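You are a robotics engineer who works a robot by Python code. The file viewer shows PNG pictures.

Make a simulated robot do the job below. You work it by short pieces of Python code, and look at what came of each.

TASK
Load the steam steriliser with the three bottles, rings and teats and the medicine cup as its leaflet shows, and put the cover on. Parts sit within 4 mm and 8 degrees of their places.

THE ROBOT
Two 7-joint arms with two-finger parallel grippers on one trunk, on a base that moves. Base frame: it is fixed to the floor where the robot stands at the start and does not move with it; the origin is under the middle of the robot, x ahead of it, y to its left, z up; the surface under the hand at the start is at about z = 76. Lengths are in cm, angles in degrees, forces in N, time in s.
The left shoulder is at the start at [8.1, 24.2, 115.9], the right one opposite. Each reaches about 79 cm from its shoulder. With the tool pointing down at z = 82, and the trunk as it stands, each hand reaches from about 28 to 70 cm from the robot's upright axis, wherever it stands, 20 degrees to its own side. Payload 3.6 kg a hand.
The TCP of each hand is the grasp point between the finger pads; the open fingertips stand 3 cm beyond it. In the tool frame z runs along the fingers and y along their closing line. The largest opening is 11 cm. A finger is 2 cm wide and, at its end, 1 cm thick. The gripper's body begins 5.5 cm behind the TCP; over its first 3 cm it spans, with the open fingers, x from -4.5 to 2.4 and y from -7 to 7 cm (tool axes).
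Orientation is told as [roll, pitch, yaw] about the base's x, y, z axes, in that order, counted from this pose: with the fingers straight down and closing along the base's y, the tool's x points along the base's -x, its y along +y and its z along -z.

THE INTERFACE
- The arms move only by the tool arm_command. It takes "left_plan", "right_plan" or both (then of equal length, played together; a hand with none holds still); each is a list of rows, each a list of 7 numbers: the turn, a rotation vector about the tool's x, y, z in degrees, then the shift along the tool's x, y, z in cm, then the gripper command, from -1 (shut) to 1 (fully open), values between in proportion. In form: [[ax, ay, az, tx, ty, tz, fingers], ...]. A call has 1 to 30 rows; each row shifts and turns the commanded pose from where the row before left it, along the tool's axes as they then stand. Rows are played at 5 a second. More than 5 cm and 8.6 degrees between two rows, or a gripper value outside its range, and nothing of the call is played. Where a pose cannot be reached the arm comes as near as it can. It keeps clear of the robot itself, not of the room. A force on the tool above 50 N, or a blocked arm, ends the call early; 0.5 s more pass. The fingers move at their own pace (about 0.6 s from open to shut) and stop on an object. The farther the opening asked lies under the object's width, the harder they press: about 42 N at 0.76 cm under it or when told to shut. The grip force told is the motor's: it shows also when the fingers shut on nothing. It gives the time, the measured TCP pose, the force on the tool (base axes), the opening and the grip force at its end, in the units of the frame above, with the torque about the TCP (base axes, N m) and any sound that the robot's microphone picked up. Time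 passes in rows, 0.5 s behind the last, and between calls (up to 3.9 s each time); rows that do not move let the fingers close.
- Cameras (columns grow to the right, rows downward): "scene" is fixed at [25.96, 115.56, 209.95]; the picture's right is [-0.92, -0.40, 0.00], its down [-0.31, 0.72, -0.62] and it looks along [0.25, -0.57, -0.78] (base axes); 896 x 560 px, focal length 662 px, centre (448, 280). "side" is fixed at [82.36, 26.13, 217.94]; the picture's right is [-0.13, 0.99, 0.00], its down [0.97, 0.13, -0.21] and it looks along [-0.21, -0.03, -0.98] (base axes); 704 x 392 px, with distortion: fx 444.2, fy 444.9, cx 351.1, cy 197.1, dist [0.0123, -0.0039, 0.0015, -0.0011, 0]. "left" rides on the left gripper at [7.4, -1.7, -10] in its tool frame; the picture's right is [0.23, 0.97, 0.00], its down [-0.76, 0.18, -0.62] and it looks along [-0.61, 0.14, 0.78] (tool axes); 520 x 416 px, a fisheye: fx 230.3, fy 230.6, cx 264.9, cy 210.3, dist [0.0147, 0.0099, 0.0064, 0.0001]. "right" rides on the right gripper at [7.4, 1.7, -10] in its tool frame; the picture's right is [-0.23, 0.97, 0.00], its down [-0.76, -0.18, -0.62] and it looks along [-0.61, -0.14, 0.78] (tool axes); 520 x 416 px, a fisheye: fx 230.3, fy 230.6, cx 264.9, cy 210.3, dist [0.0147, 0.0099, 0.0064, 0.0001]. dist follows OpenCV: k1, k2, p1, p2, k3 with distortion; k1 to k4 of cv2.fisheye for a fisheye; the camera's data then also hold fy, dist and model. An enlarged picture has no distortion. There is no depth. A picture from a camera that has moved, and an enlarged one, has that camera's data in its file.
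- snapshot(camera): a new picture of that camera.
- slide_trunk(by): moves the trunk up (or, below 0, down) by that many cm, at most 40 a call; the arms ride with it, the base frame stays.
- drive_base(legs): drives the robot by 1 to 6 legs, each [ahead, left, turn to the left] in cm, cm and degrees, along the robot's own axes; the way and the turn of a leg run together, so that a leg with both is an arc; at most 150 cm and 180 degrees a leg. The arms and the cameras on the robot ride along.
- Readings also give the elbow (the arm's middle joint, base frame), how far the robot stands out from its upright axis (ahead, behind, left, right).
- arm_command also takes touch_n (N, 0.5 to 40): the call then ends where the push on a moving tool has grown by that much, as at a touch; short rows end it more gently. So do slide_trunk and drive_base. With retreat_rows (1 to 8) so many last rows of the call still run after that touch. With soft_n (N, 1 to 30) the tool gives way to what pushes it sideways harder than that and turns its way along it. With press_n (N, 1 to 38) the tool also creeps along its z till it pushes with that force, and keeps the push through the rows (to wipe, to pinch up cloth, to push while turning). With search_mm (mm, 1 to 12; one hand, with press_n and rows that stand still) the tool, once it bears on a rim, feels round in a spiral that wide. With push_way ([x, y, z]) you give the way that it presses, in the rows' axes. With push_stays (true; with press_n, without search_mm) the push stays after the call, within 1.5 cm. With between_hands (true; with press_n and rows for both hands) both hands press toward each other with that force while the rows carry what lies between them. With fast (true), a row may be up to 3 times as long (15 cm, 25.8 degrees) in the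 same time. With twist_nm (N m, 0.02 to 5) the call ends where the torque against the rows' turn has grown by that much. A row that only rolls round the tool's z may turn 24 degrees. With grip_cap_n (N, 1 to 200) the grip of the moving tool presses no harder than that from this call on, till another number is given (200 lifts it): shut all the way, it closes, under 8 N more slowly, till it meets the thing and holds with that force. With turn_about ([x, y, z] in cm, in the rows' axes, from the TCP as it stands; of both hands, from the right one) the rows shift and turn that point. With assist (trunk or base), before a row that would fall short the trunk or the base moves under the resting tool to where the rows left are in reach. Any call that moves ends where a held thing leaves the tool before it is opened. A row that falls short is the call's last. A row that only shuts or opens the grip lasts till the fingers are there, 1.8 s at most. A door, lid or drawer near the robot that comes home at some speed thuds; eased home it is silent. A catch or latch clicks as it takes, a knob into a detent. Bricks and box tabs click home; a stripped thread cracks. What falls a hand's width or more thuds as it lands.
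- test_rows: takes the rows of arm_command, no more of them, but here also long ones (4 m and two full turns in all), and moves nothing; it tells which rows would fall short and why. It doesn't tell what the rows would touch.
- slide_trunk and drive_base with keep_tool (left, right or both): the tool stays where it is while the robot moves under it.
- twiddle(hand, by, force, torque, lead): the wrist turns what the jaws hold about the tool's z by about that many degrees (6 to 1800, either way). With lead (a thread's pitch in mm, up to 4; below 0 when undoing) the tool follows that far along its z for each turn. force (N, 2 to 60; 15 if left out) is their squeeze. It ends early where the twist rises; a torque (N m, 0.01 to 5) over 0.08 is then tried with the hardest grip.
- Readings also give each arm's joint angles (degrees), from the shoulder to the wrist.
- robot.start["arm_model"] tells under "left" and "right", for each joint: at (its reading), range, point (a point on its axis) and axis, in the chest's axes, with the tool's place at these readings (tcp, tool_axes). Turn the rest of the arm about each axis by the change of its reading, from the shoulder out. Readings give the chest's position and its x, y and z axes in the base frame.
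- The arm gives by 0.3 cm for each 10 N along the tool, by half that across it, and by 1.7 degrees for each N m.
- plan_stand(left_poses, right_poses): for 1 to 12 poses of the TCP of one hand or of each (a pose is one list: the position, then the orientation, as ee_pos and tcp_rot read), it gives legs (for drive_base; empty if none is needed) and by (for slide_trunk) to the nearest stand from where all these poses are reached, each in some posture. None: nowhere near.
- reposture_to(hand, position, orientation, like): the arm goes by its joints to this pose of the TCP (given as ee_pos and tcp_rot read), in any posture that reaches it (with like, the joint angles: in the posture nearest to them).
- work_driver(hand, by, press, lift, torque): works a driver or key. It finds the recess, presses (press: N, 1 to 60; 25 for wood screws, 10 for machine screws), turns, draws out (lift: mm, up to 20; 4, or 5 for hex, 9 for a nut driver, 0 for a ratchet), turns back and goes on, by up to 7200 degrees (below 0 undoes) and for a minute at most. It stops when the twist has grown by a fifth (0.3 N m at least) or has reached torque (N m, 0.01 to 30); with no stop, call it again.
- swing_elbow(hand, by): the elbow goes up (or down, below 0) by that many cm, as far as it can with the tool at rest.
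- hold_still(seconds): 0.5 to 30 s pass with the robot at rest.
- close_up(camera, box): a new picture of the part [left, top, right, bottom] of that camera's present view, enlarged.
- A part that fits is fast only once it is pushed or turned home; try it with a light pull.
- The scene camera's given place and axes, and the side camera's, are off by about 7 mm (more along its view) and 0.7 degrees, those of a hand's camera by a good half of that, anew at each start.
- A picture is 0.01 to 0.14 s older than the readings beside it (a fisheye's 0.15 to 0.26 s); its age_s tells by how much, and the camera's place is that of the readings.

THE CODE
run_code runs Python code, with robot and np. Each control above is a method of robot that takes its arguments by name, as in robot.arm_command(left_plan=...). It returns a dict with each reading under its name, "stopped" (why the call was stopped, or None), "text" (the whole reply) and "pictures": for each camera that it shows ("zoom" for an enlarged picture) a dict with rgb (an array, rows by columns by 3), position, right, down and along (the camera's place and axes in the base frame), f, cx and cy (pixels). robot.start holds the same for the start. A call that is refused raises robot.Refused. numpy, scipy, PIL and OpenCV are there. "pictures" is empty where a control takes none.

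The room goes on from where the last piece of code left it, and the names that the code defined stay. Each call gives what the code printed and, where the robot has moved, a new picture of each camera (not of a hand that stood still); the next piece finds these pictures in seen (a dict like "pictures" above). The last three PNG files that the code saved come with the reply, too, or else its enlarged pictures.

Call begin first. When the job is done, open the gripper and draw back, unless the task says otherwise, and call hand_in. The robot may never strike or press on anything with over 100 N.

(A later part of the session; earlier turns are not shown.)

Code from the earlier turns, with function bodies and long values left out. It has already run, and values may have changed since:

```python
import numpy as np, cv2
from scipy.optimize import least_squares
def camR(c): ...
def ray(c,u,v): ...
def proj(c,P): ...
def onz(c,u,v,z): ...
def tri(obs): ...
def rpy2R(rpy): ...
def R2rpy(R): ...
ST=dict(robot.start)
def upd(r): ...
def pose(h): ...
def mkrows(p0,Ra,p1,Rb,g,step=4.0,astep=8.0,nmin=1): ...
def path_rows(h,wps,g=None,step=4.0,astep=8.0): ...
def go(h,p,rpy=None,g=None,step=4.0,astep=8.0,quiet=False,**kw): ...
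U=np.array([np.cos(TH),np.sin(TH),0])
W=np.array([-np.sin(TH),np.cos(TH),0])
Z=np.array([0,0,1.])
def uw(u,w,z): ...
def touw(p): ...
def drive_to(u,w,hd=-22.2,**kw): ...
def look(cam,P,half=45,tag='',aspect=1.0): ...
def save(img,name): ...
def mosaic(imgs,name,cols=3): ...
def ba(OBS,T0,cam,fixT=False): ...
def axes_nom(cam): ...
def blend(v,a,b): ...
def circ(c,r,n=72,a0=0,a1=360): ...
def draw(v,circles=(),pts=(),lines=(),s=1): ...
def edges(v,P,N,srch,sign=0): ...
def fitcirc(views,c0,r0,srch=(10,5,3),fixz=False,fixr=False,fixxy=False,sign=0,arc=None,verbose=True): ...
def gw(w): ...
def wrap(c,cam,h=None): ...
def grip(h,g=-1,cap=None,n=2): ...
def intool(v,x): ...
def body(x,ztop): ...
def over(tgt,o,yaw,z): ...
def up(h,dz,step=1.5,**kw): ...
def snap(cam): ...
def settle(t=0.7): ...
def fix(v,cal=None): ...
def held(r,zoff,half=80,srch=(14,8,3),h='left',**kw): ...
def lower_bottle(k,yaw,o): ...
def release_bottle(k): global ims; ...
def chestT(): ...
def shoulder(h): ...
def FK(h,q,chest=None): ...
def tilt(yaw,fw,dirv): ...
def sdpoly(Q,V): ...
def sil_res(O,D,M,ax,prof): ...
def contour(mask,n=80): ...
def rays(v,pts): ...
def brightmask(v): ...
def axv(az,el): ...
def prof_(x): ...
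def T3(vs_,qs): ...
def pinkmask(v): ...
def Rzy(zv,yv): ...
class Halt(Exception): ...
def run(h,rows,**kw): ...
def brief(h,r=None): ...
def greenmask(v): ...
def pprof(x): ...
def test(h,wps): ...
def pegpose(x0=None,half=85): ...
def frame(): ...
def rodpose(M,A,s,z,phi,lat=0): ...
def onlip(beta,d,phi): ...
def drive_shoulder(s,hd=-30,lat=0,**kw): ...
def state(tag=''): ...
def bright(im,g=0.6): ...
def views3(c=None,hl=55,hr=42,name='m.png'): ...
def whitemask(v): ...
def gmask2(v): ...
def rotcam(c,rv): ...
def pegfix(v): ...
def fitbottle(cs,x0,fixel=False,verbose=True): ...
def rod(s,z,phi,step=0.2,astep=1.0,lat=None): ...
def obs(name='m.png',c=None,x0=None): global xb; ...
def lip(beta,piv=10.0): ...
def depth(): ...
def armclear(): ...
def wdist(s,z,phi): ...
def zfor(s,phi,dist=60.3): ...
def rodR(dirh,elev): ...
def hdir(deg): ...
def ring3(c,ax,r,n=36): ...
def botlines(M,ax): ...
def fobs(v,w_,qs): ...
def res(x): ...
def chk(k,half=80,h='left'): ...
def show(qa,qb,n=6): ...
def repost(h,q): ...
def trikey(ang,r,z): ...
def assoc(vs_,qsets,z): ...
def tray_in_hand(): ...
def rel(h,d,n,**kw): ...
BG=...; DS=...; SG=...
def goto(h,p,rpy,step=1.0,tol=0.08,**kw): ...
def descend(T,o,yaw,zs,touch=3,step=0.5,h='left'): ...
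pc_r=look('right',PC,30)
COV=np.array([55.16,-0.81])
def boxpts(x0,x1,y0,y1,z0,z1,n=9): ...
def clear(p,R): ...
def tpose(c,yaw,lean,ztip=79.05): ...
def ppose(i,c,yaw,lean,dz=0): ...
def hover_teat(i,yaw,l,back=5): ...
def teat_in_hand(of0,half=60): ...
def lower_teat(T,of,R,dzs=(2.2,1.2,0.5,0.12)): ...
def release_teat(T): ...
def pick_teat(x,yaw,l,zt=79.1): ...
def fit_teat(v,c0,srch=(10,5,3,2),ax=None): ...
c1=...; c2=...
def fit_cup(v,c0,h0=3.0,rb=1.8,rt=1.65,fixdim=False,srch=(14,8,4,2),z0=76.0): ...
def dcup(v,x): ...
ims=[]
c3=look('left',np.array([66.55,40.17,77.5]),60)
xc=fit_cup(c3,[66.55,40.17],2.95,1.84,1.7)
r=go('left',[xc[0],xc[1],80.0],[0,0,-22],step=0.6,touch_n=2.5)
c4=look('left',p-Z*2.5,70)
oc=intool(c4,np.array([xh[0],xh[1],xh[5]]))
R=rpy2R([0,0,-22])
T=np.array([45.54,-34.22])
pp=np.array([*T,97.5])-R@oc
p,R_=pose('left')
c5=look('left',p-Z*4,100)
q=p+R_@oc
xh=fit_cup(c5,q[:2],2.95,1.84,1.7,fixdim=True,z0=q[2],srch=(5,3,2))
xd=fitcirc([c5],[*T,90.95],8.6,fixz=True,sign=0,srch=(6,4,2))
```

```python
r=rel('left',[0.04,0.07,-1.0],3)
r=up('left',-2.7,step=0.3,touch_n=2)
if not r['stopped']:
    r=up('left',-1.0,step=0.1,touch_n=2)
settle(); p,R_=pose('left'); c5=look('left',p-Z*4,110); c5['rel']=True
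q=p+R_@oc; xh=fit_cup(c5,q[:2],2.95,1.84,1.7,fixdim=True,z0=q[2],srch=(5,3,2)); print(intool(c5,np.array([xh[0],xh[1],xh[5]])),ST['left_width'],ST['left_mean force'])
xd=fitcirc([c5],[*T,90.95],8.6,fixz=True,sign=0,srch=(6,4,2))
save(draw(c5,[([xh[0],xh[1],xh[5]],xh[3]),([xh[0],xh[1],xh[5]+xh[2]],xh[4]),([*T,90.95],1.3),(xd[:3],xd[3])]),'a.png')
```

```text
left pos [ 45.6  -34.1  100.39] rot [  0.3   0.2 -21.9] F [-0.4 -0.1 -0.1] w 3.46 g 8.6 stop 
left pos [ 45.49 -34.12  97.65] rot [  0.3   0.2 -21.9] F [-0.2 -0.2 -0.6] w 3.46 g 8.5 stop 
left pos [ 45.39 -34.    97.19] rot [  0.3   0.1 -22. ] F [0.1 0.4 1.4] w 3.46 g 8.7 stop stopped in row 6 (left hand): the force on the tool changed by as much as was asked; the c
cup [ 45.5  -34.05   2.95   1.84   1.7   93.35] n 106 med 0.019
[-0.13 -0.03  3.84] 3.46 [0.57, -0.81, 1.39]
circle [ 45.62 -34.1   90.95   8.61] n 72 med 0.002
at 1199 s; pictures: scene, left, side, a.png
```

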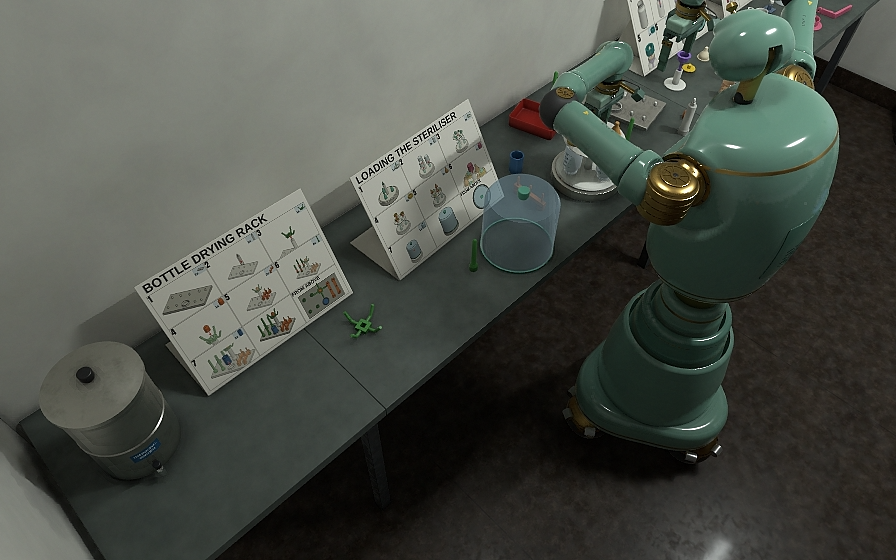

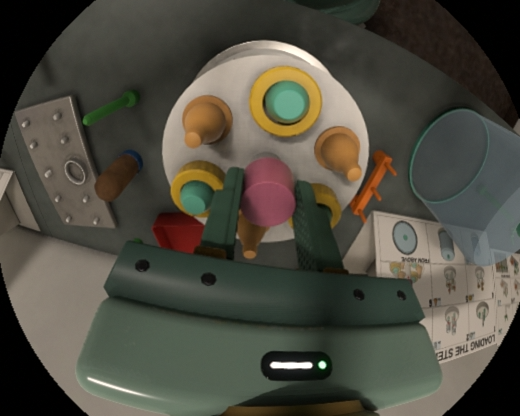

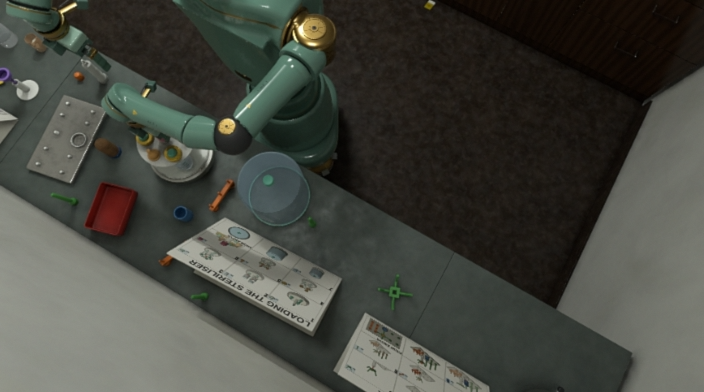

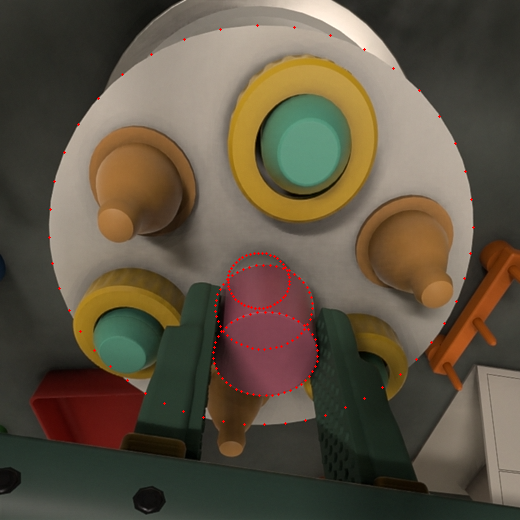

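```python
grip('left',gw(4.6),n=5); settle()
c6=look('left',np.array([*T,95]),80); x6=fit_cup(c6,T,2.95,1.84,1.7,fixdim=True,z0=93.3,srch=(6,3,2)); save(dcup(c6,x6),'a.png'); print(ST['left_mean force'])
```

```text
left pos [ 45.42 -33.97  97.19] rot [  0.3   0.1 -22. ] F [0.  0.5 0.1] w 4.6 g 0.1 stop 
cup [ 45.51 -34.13   2.95   1.84   1.7   93.47] n 120 med 0.013
[-0.11, -0.1, -0.09]
at 1201 s; pictures: scene, left, side, a.png
```

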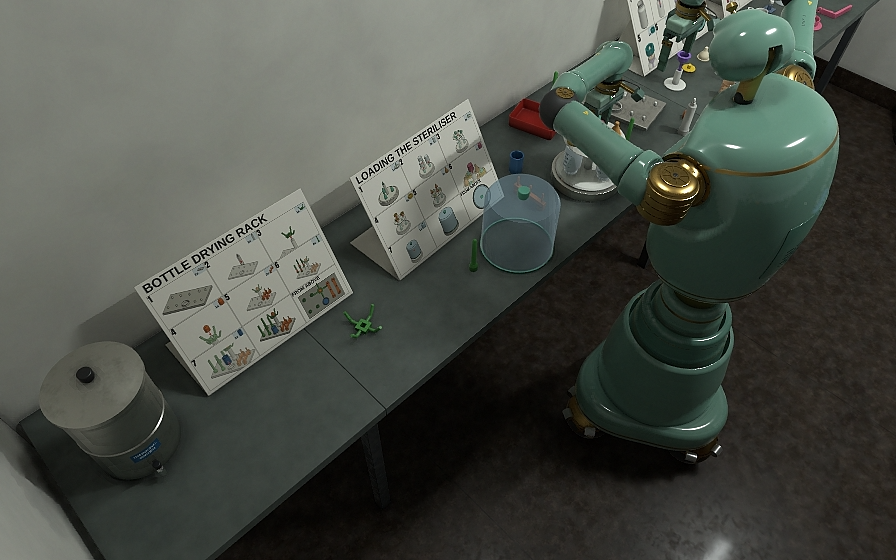

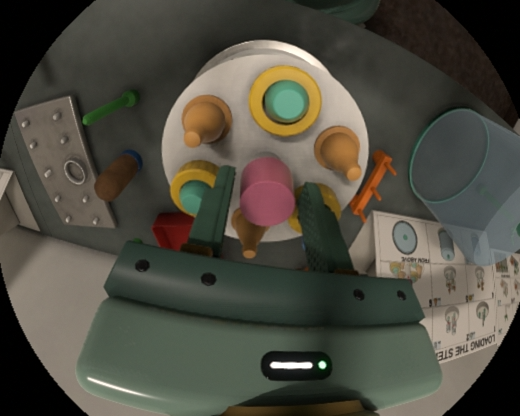

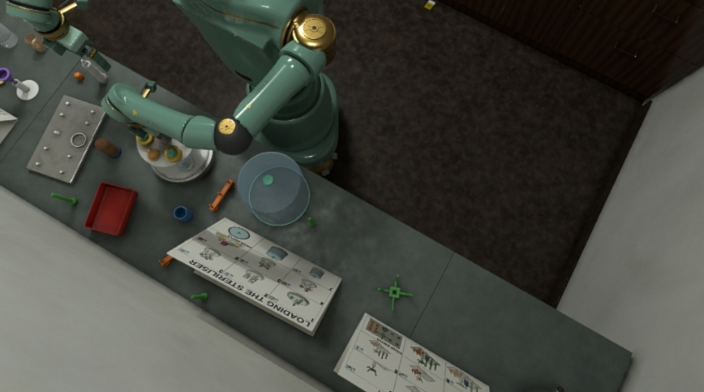

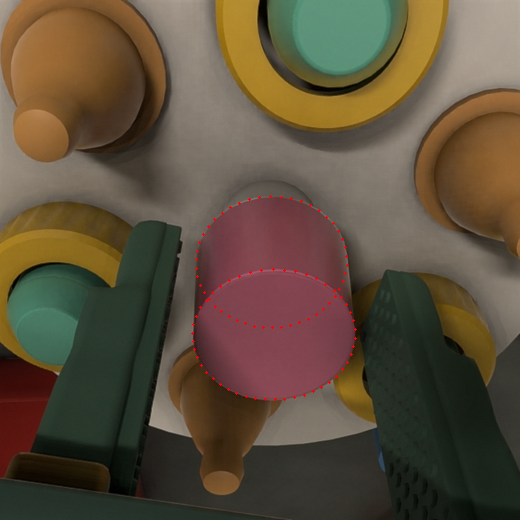

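```python
up('left',3.5,step=0.5); up('left',6,step=1.5); rel('left',U*3,2); settle()
s1=look('left',np.array([*T,92]),95)
xd=fitcirc([s1],[*T,90.95],8.6,fixz=True,sign=0,srch=(8,4,2)); d0=xd[:2]-np.array(DS[:2])
C=[(xd[:3],xd[3])]
for b in BG:
    x=fitcirc([s1],[*(b[:2]+d0),92.6],1.51,sign=1,fixr=True,fixz=True,srch=(4,3,2),verbose=False); print('ring',(x[:2]-b[:2]-d0).round(2)); C.append((x[:3],1.51))
for b in SG:
    x=fitcirc([s1],[*(b[:2]+d0),95.15],0.5,sign=0,fixr=True,fixz=True,srch=(6,3,2),verbose=False); print('teat',(x[:2]-b[:2]-d0).round(2)); C.append((x[:3],0.5)); C.append(([*x[:2],91.22],1.88))
x=fitcirc([s1],[*(T+d0),96.3],1.7,sign=0,fixr=True,fixz=True,srch=(8,3,2),verbose=False); print('cup',(x[:2]-xd[:2]).round(2)); C.append((x[:3],1.7))
s2=look('right',np.array([*T,86]),55); s3=look('scene',np.array([*T,86]),45)
mosaic([draw(s1,C),s2['rgb']],'a.png'); save(s3['rgb'],'b.png')
```

```text
left pos [ 45.48 -34.16 100.66] rot [  0.3   0.3 -21.9] F [-0.8  0.6  0.4] w 4.6 g 0.1 stop 
left pos [ 45.55 -34.17 106.67] rot [  0.3   0.  -22. ] F [-0.5 -0.6  0.2] w 4.6 g 0.1 stop 
left pos [ 48.28 -35.24 106.65] rot [  0.3   0.1 -21.9] F [-0.3  0.4 -0.5] w 4.6 g 0.1 stop 
circle [ 45.58 -34.17  90.95   8.61] n 86 med 0.002
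ring [-0.12  0.04]
ring [ 0.11 -0.11]
ring [0.05 0.11]
teat [-0.11  0.05]
teat [-0.   -0.11]
teat [ 0.07 -0.01]
cup [-0.11  0.02]
at 1205 s; pictures: scene, left, side, a.png, b.png
```

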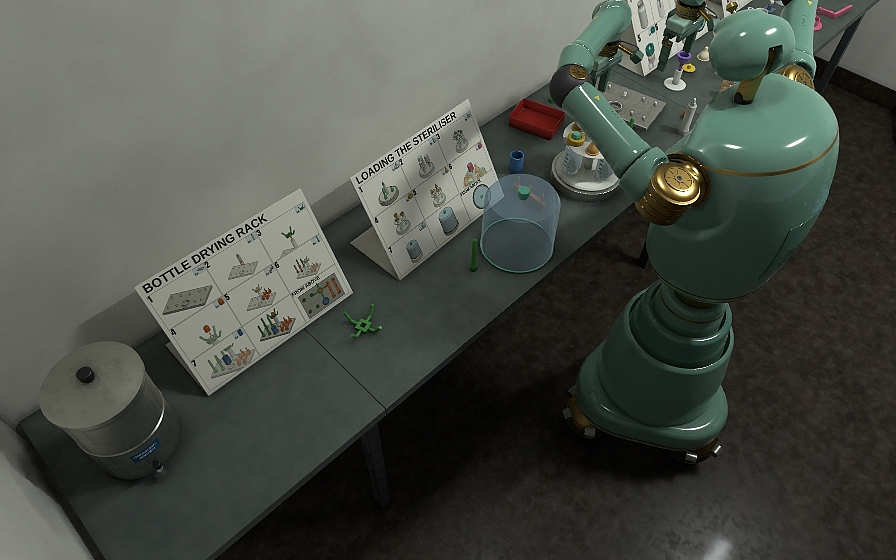

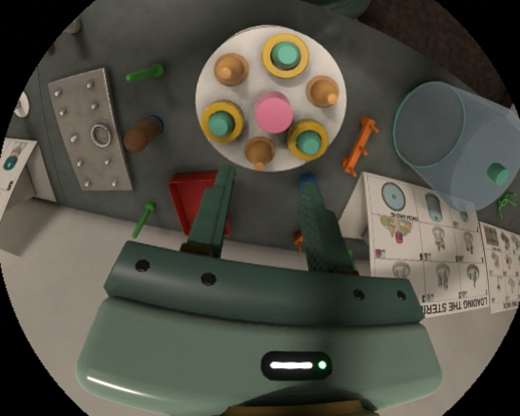

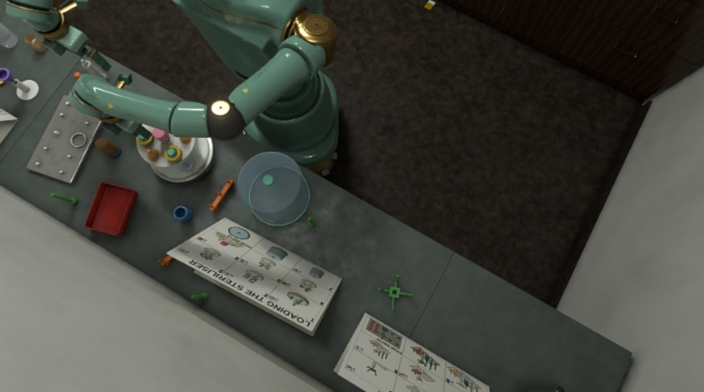

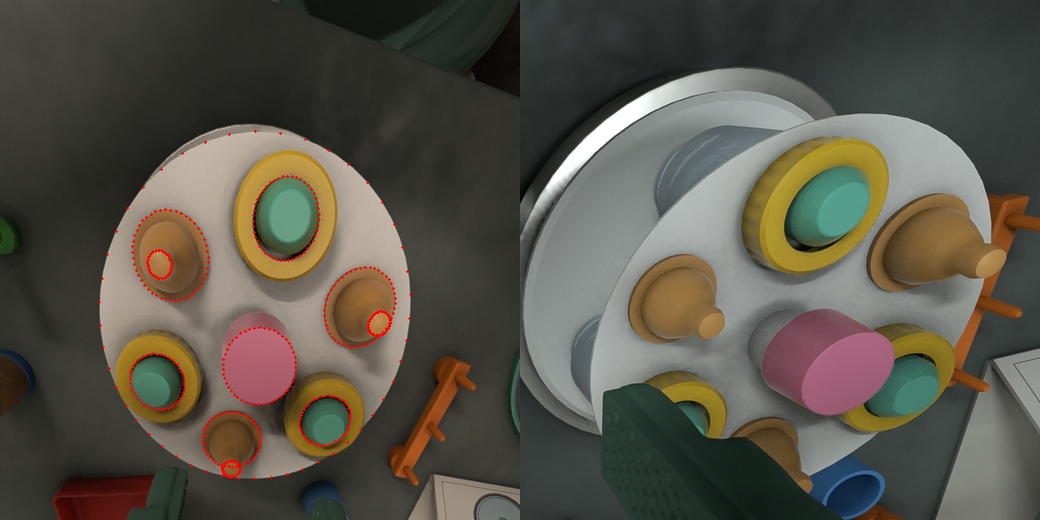

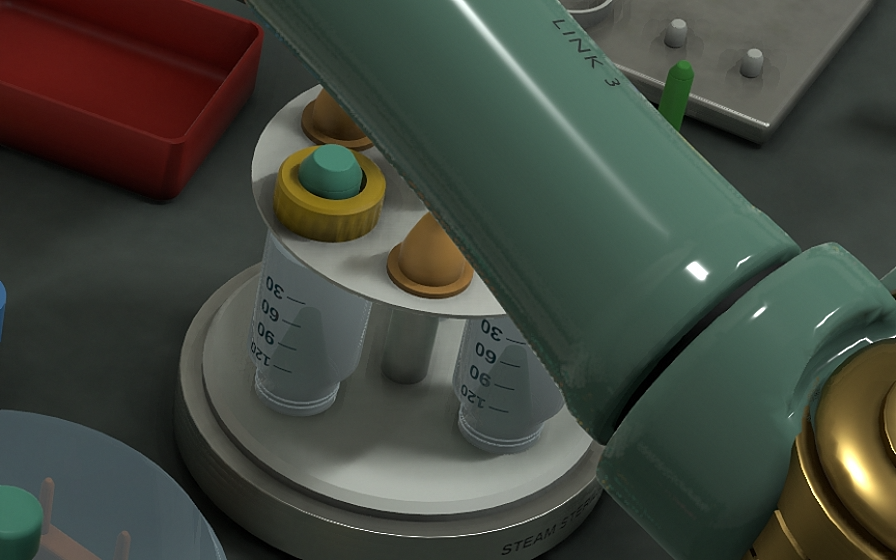

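```python
print('right',touw(pose('right')[0]))
for yaw in (-22,-52):
    test('left',[(np.array([*COV,106]),[0,0,yaw]),(np.array([*COV,97]),[0,0,yaw]),(np.array([*COV,120]),[0,0,yaw]),(np.array([*(COV+T)/2,120]),[0,0,yaw]),(np.array([*T,120]),[0,0,yaw]),(np.array([*T,110]),[0,0,yaw]),(np.array([*T,100]),[0,0,yaw])])
go('left',[*COV,107],[0,0,-22],g=gw(5)); settle()
k1=look('left',np.array([*COV,86]),110); k1b=look('left',np.array([*COV,96.3]),40)
xk=fitcirc([k1b],[*COV,96.3],1.3,fixz=True,srch=(20,8,3),sign=0)
xr=fitcirc([k1],[*COV,76.3],9.44,fixz=True,srch=(6,3,2),sign=0)
mosaic([draw(k1,[(xr[:3],xr[3])]),draw(k1b,[(xk[:3],xk[3])])],'a.png')
```

```text
right [ 48.31 -34.11 112.61]
left hand would fall short: row 3, 4 (row 3: joint 5 at its end (1 is at the shoulder); short by 1.6 cm and 0.0 degrees; another posture of the arm reaches the last pose; with assist the robot looks for a place from which the rows are in reach)
left hand would fall short: row 3, 4 (row 3: joint 5 at its end (1 is at the shoulder); short by 1.6 cm and 0.0 degrees; another posture of the arm reaches the last pose; with assist the robot looks for a place from which the rows are in reach)
left pos [ 55.13  -0.75 106.92] rot [ -0.1  -0.2 -22.1] F [-0.4  0.1  0.1] w 5.01 g 0.2 stop 
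circle [55.37 -0.88 96.3   1.5 ] n 69 med 0.006
circle [55.29 -0.86 76.3   9.53] n 81 med 0.0
at 1208 s; pictures: scene, left, side, a.png
```

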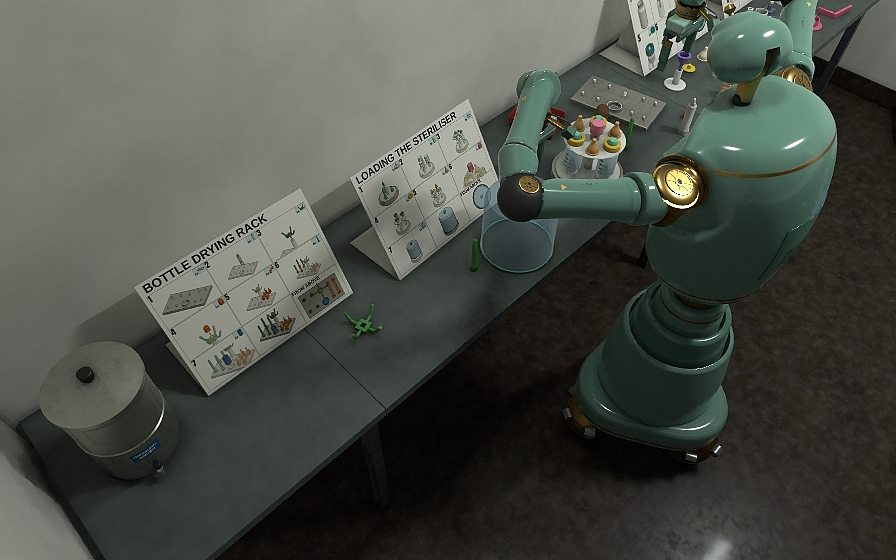

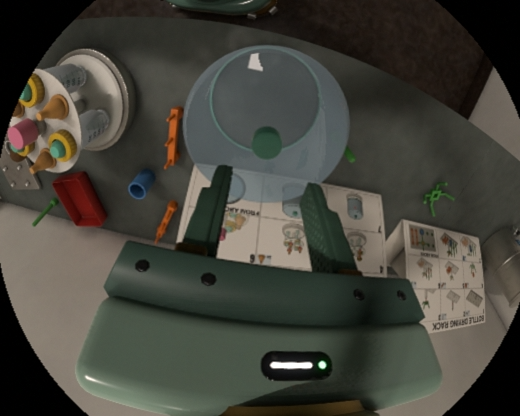

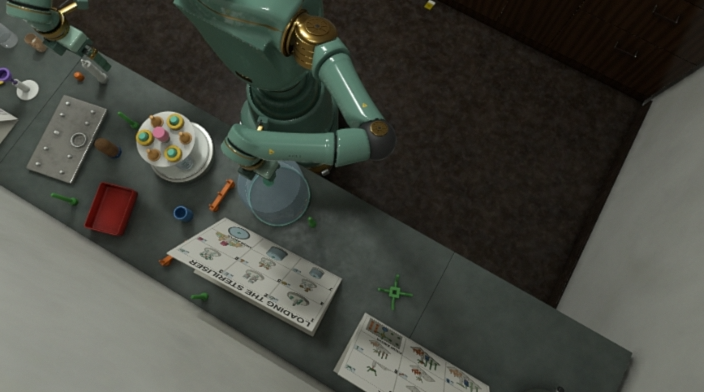

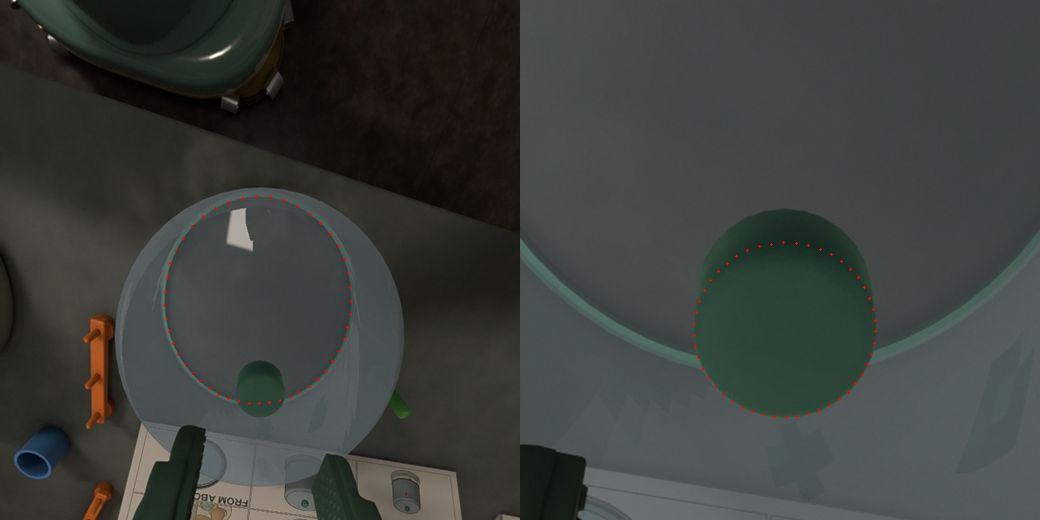

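```python
p,R=pose('right'); go('right',p-W*12-U*3,R,step=3)
r=upd(robot.slide_trunk(by=14)); print(r['stopped'],ST['chest position']); brief('left',ST); print('right',touw(pose('right')[0]))
for yaw in (-22,):
    test('left',[(np.array([*COV,106]),[0,0,yaw]),(np.array([*COV,97]),[0,0,yaw]),(np.array([*COV,120]),[0,0,yaw]),(np.array([*(COV+T)/2,120]),[0,0,yaw]),(np.array([*T,120]),[0,0,yaw]),(np.array([*T,110]),[0,0,yaw]),(np.array([*T,100]),[0,0,yaw])])
```

```text
right pos [ 24.63 -59.85 112.32] rot [  0.1   0.  -21.8] F [ 0.7 -0.4  0.2] w 10.99 g 0.1 stop 
None [9.13, -11.24, 130.34]
left pos [ 55.28  -0.83 120.9 ] rot [  0.   -0.2 -22. ] F [ 0.5 -0.7  1.1] w 5.01 g 0.0 stop 
right [ 45.47 -46.19 126.46]
every row is in reach
at 1212 s; pictures: scene, right, left, side
```

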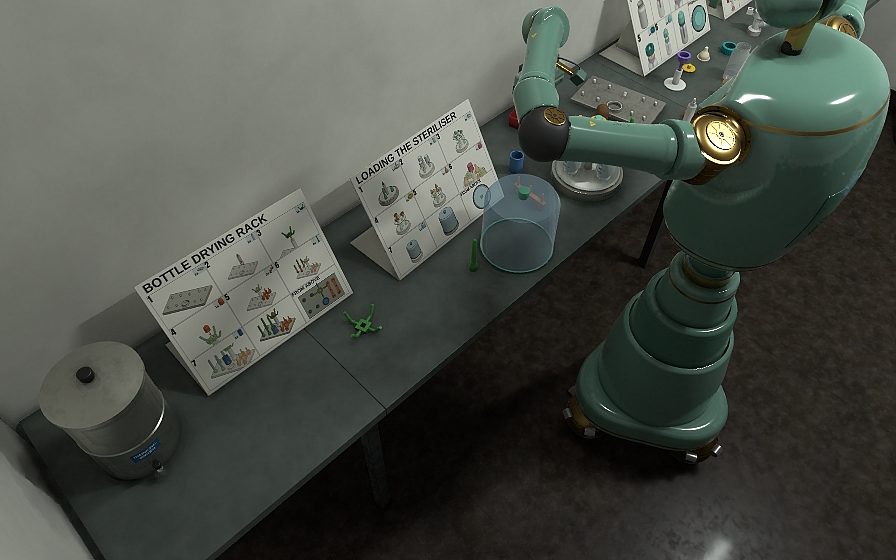

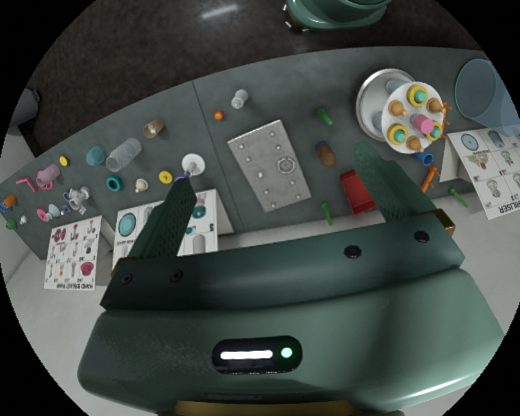

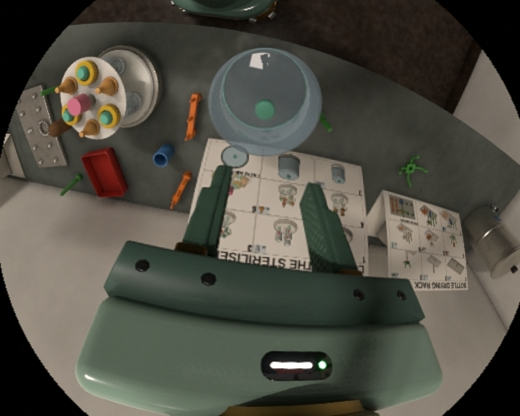

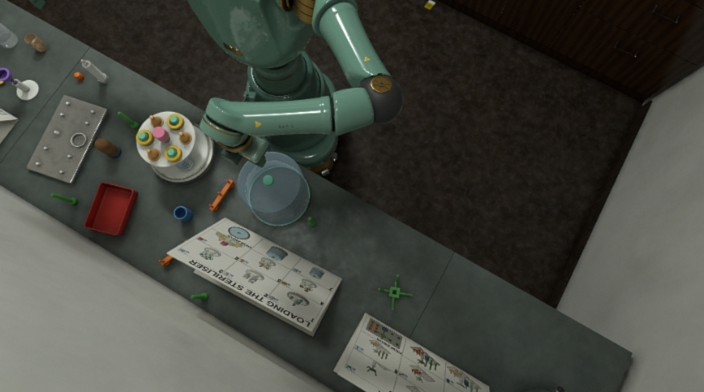

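```python
go('left',[55.28,-0.86,108],[0,0,-22],step=3); go('left',[55.28,-0.86,101],[0,0,-22],step=1.2,touch_n=4); settle()
k2=look('left',np.array([*COV,80]),120); k2b=look('left',np.array([*COV,95.5]),55)
xr=fitcirc([k2],[55.28,-0.86,76.3],9.53,fixz=True,srch=(5,3,2),sign=0)
xk=fit_cup(k2b,xr[:2],2.2,1.5,1.5,z0=93.7,srch=(14,8,4,2))
mosaic([draw(k2,[(xr[:3],xr[3])]),dcup(k2b,xk),k2b['rgb']],'a.png')
```

```text
left pos [ 55.2   -0.92 107.9 ] rot [  0.   -0.2 -22. ] F [-0.5  0.4  0.4] w 5.01 g 0.1 stop 
left pos [ 55.18  -0.77 101.17] rot [ -0.4   0.3 -21.9] F [-0.4 -0.4 -0.8] w 5.01 g 0.1 stop 
circle [55.26 -0.86 76.3   9.54] n 83 med 0.002
cup [55.9  -0.92  1.68  1.61  1.61 93.7 ] n 120 med 0.007
at 1217 s; pictures: scene, left, side, a.png
```

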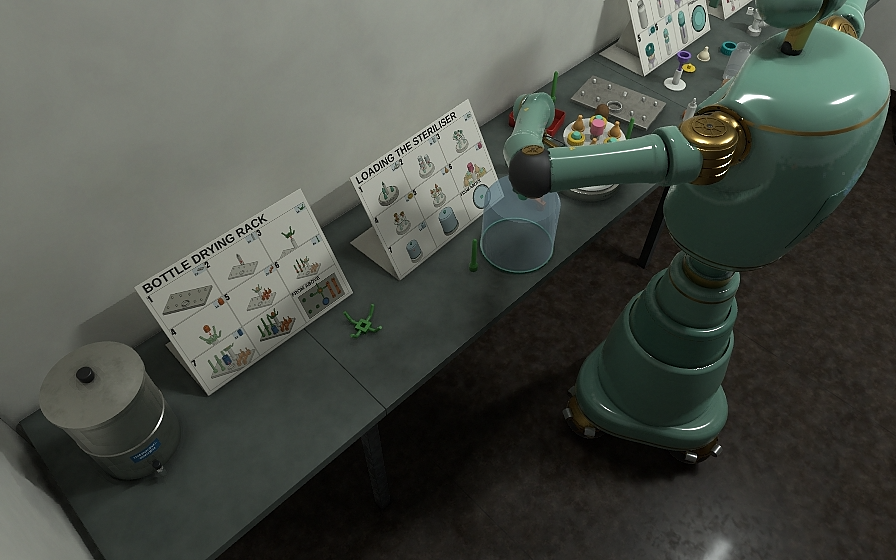

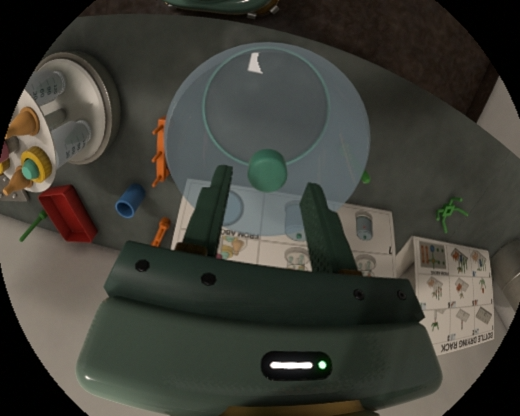

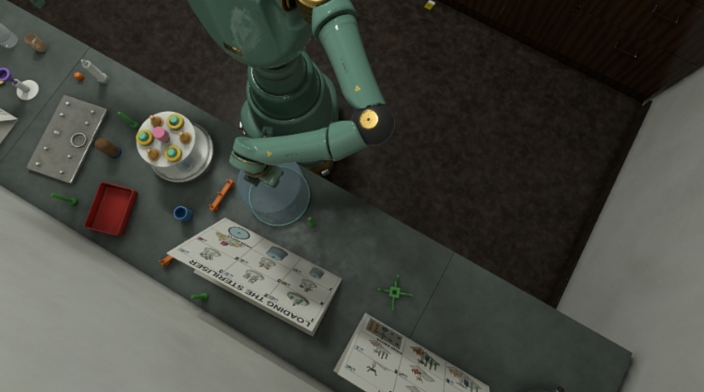

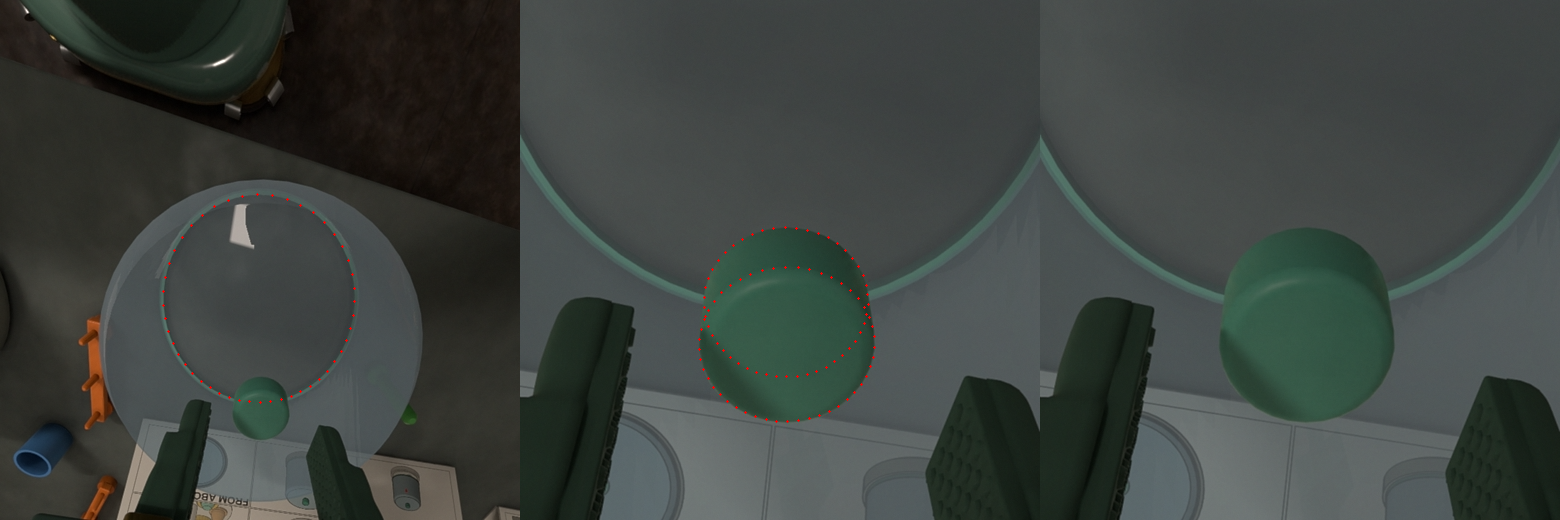

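```python
r=go('left',[55.28,-0.83,99.0],[0,0,-22],step=0.5,touch_n=2)
if not r['stopped']: r=up('left',-2.4,step=0.12,touch_n=2)
settle(); print(pose('left')[0],ST['left_mean force'])
p,R=pose('left'); k3=look('left',p-Z*1.5,60); save(k3['rgb'],'a.png')
```

```text
left pos [55.35 -0.97 99.03] rot [  0.1   0.  -21.9] F [-0.2  0.3  0.3] w 5.01 g 0.1 stop 
left pos [55.34 -0.8  97.24] rot [  0.1  -0.1 -21.9] F [-0.4  0.2  1.3] w 5.0 g 0.0 stop stopped in row 16 (left hand): the force on the tool changed by as much as was asked; the 
[55.34 -0.8  97.24] [-0.12, 0.31, 1.13]
at 1223 s; pictures: scene, left, side, a.png
```

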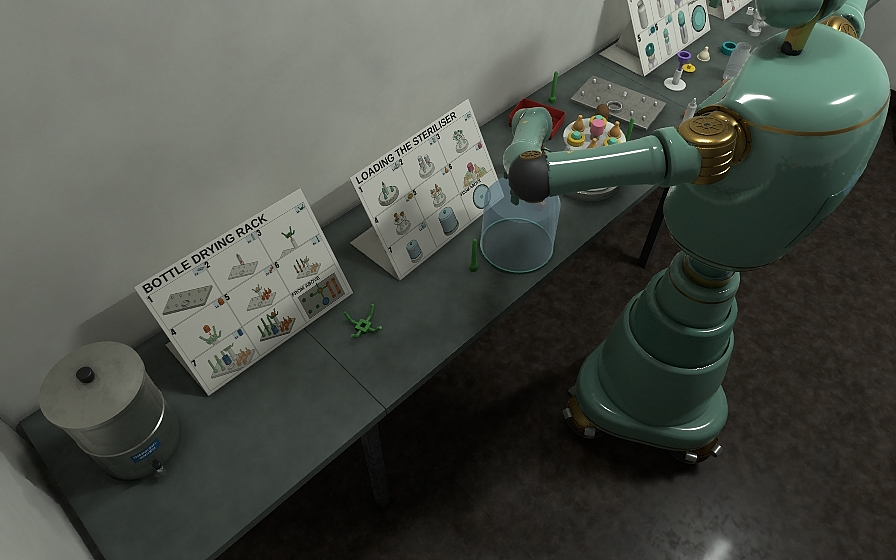

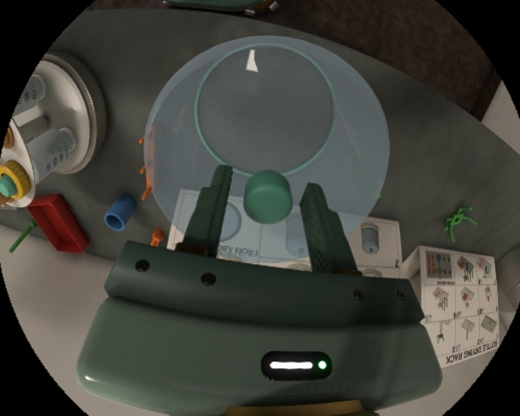

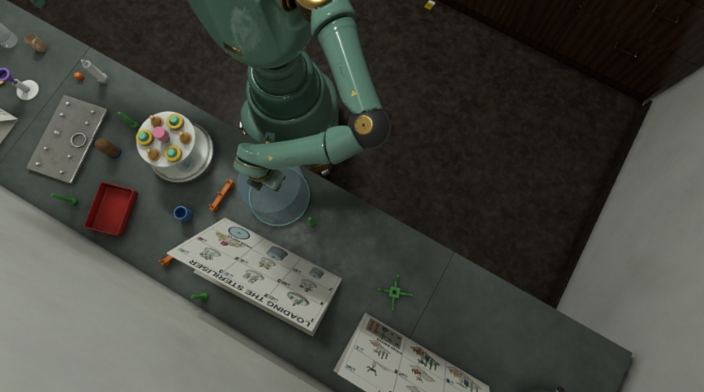

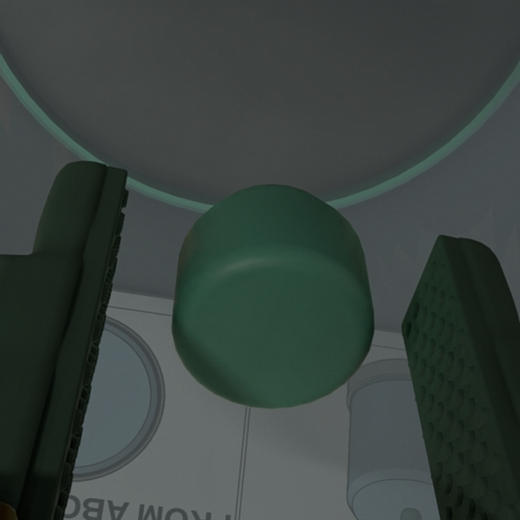

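```python
k3['rel']=True
xk=fit_cup(k3,p[:2],1.7,1.55,1.55,z0=94.25,srch=(14,8,4,2)); print(intool(k3,np.array([xk[0],xk[1],94.25])))
k3w=look('left',np.array([*COV,78]),120); k3w['rel']=True
xr=fitcirc([k3w],[*p[:2],76.3],9.53,fixz=True,srch=(6,3,2),sign=0); print('rim in tool',intool(k3w,xr))
save(dcup(k3,xk),'a.png')
```

```text
cup [55.62 -0.86  1.87  1.51  1.52 94.25] n 82 med 0.009
[-0.28  0.04  2.99]
circle [55.34 -0.79 76.3   9.53] n 81 med 0.001
rim in tool [ 0.04 -0.03 20.94]
at 1223 s; pictures: a.png
```

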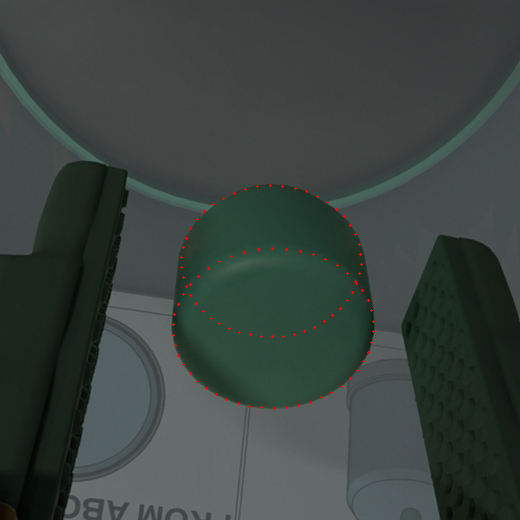

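```python
up('left',0.2,step=0.2)
grip('left',-1,cap=22,n=5); settle(0.5); F0=ST['left_mean force']
up('left',2.0,step=0.3); settle(1.0); print(F0,ST['left_mean force'],ST['left_ft_torque'])
def rim_in_hand(o0,half=125,extra=()):
    p,R=pose('left'); c=p+R@o0; v=look('left',c,half); v['rel']=True
    xr=fitcirc([v],c,9.53,fixr=True,srch=(6,3,2),sign=0,verbose=False); o=intool(v,xr); print('rim in tool',o,'world',xr[:3],'w',ST['left_width']); return v,xr,o
v,xr,orim=rim_in_hand(np.array([0,0,21.14])); save(draw(v,[(xr[:3],xr[3])]),'a.png')
```

```text
left pos [55.29 -0.7  97.47] rot [  0.1   0.  -21.9] F [0.  0.  0.4] w 5.01 g 0.0 stop 
left pos [55.34 -0.8  97.5 ] rot [  0.3   0.3 -22. ] F [ 0.1 -0.4  0.2] w 2.94 g 20.8 stop 
left pos [55.38 -0.74 99.4 ] rot [  0.3   0.3 -22. ] F [-0.8 -0.3 -1.8] w 2.94 g 20.7 stop 
[-0.29, -0.35, 0.04] [0.07, -0.13, -1.57] [-0.02, -0.02, 0.01]
rim in tool [-0.08 -0.06 21.18] world [55.37 -0.66 78.22] w 2.94
at 1229 s; pictures: scene, left, side, a.png
```

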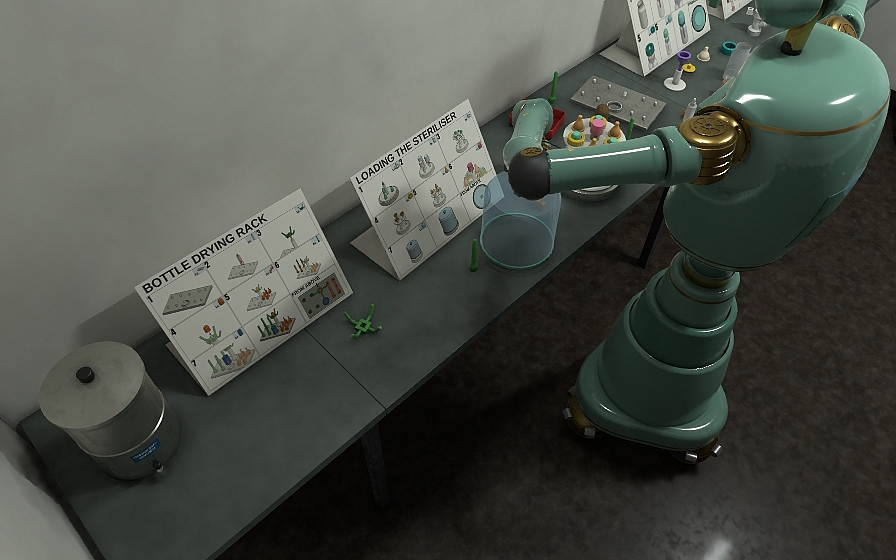

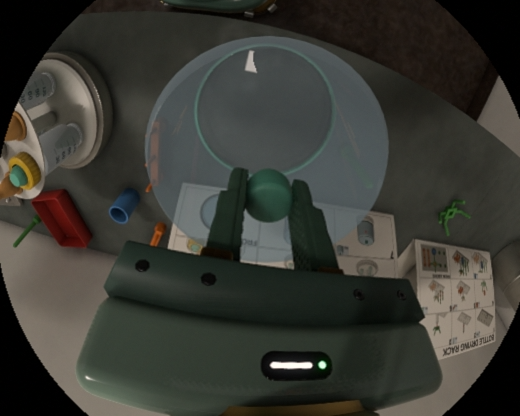

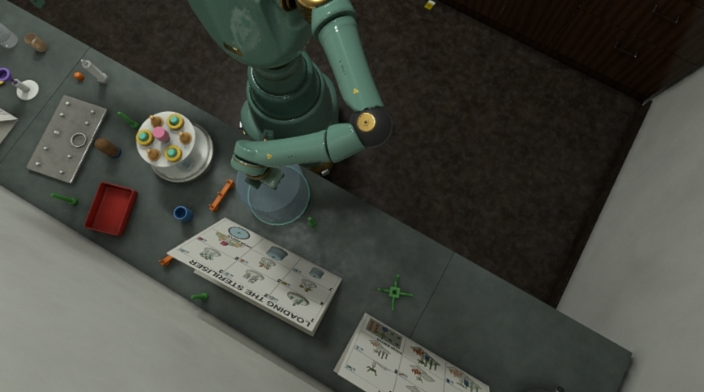

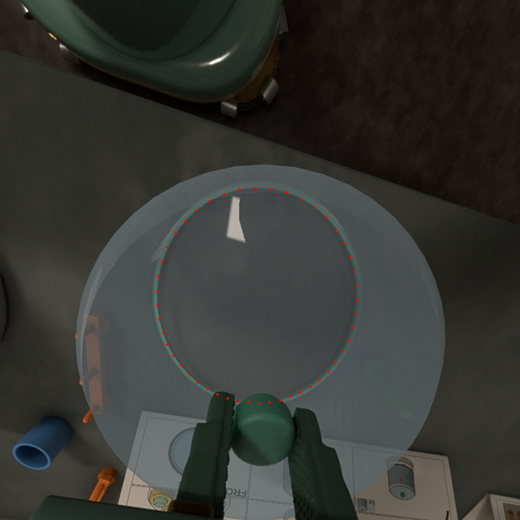

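```python
R=rpy2R([0,0,-22]); p,_=pose('left')
go('left',[p[0],p[1],120.5],R,step=1.5); v,xr,o1=rim_in_hand(orim); assert xr[2]>98.8 and abs(o1[2]-orim[2])<0.3
T=np.array([45.55,-34.22])
go('left',over(T,orim,-22,120.5),R,step=1.5); settle(1.0)
v,xr,o1=rim_in_hand(orim,half=90)
xd=fitcirc([v],[*T,90.95],8.6,fixz=True,fixr=True,sign=0,srch=(6,3,2))
print('rim-disc',xr[:2]-xd[:2]); save(draw(v,[(xr[:3],xr[3]),(xd[:3],xd[3])]),'a.png')
```

```text
left pos [ 55.31  -0.76 120.68] rot [  0.1   0.  -22.1] F [-0.5 -0.1 -2.2] w 2.94 g 20.5 stop 
rim in tool [-0.09 -0.06 21.15] world [55.38 -0.82 99.53] w 2.94
left pos [ 45.27 -34.03 120.59] rot [ -0.2  -0.1 -21.9] F [-0.6 -0.3 -0.6] w 2.94 g 20.7 stop 
rim in tool [-0.18 -0.1  21.31] world [ 45.38 -34.24  99.27] w 2.94
circle [ 45.52 -34.14  90.95   8.6 ] n 87 med 0.0
rim-disc [-0.14 -0.11]
at 1239 s; pictures: scene, left, side, a.png
```

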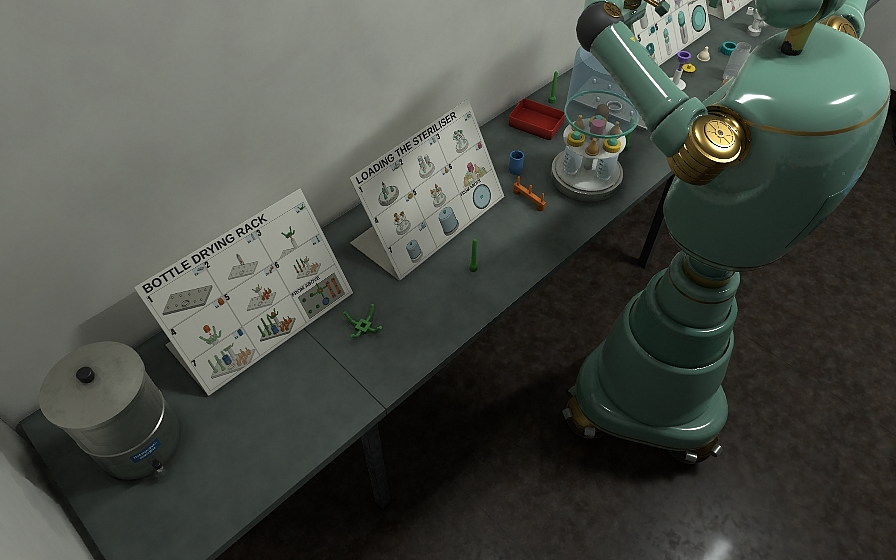

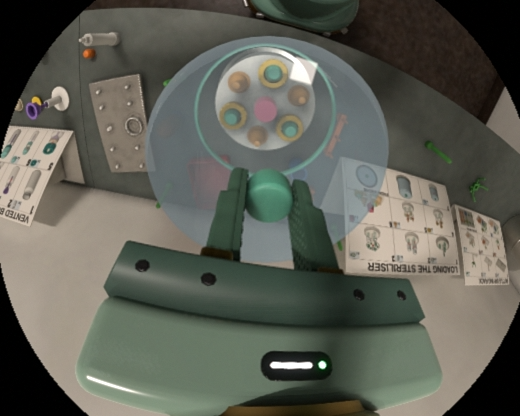

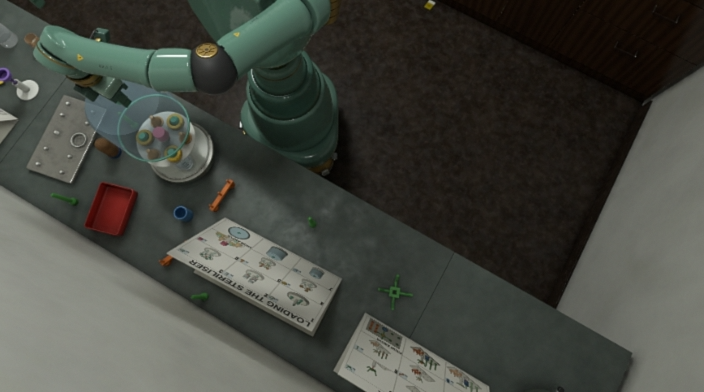

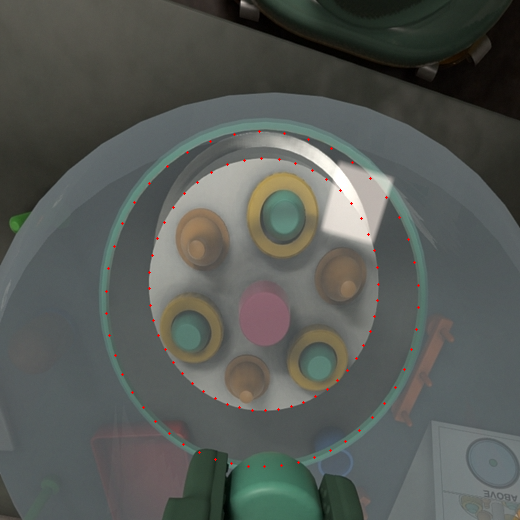

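```python
def cov_check(half=95):
    settle(0.7); p,R=pose('left'); c=p+R@orim; v=look('left',c+Z*2,half); v['rel']=True
    xr=fitcirc([v],c,9.53,fixr=True,fixz=True,srch=(4,3,2),sign=0,verbose=False)
    xd=fitcirc([v],[*T,90.95],8.6,fixz=True,fixr=True,sign=0,srch=(6,3,2),verbose=False)
    print('rim z %.2f'%c[2],'model-disc',c[:2]-xd[:2],'fit-disc',xr[:2]-xd[:2],'tcp-disc',p[:2]-xd[:2],'F',ST['left_mean force'],'w',ST['left_width'])
    return c,xd,draw(v,[(c,9.53),(xd[:3],xd[3])])
p,R_=pose('left'); c=p+R_@orim; e=xd[:2]-c[:2]; print(e)
r=rel('left',[e[0],e[1],-2.0],4,touch_n=2); r=up('left',-4.3,step=0.5,touch_n=2)
c,xd,im1=cov_check(); e=xd[:2]-c[:2]
assert np.hypot(*e)<0.45
r=rel('left',[e[0],e[1],-0.5],2,touch_n=2); r=up('left',-4.0,step=0.4,touch_n=2)
c,xd,im2=cov_check(105); mosaic([im1,im2],'a.png')
```

```text
[0.22 0.03]
left pos [ 45.55 -34.08 118.45] rot [ -0.1   0.  -21.9] F [ 0.6 -0.4 -2.1] w 2.94 g 20.2 stop 
left pos [ 45.55 -33.96 114.06] rot [ -0.1   0.  -21.9] F [-0.6 -0.1 -2. ] w 2.94 g 21.4 stop 
rim z 92.89 model-disc [ 0.03 -0.06] fit-disc [ 0.07 -0.08] tcp-disc [-0.01  0.05] F [0.21, 0.14, -1.79] w 2.94
left pos [ 45.61 -33.97 113.59] rot [ -0.1   0.  -21.9] F [-0.9  0.2 -2.7] w 2.94 g 20.6 stop 
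left pos [ 45.48 -34.06 109.6 ] rot [ -0.1   0.  -21.9] F [ 0.3 -0.5 -2.2] w 2.94 g 20.8 stop 
rim z 88.43 model-disc [ 0.08 -0.04] fit-disc [ 0.17 -0.09] tcp-disc [0.04 0.08] F [0.18, -0.48, -1.74] w 2.94
at 1247 s; pictures: scene, left, side, a.png
```

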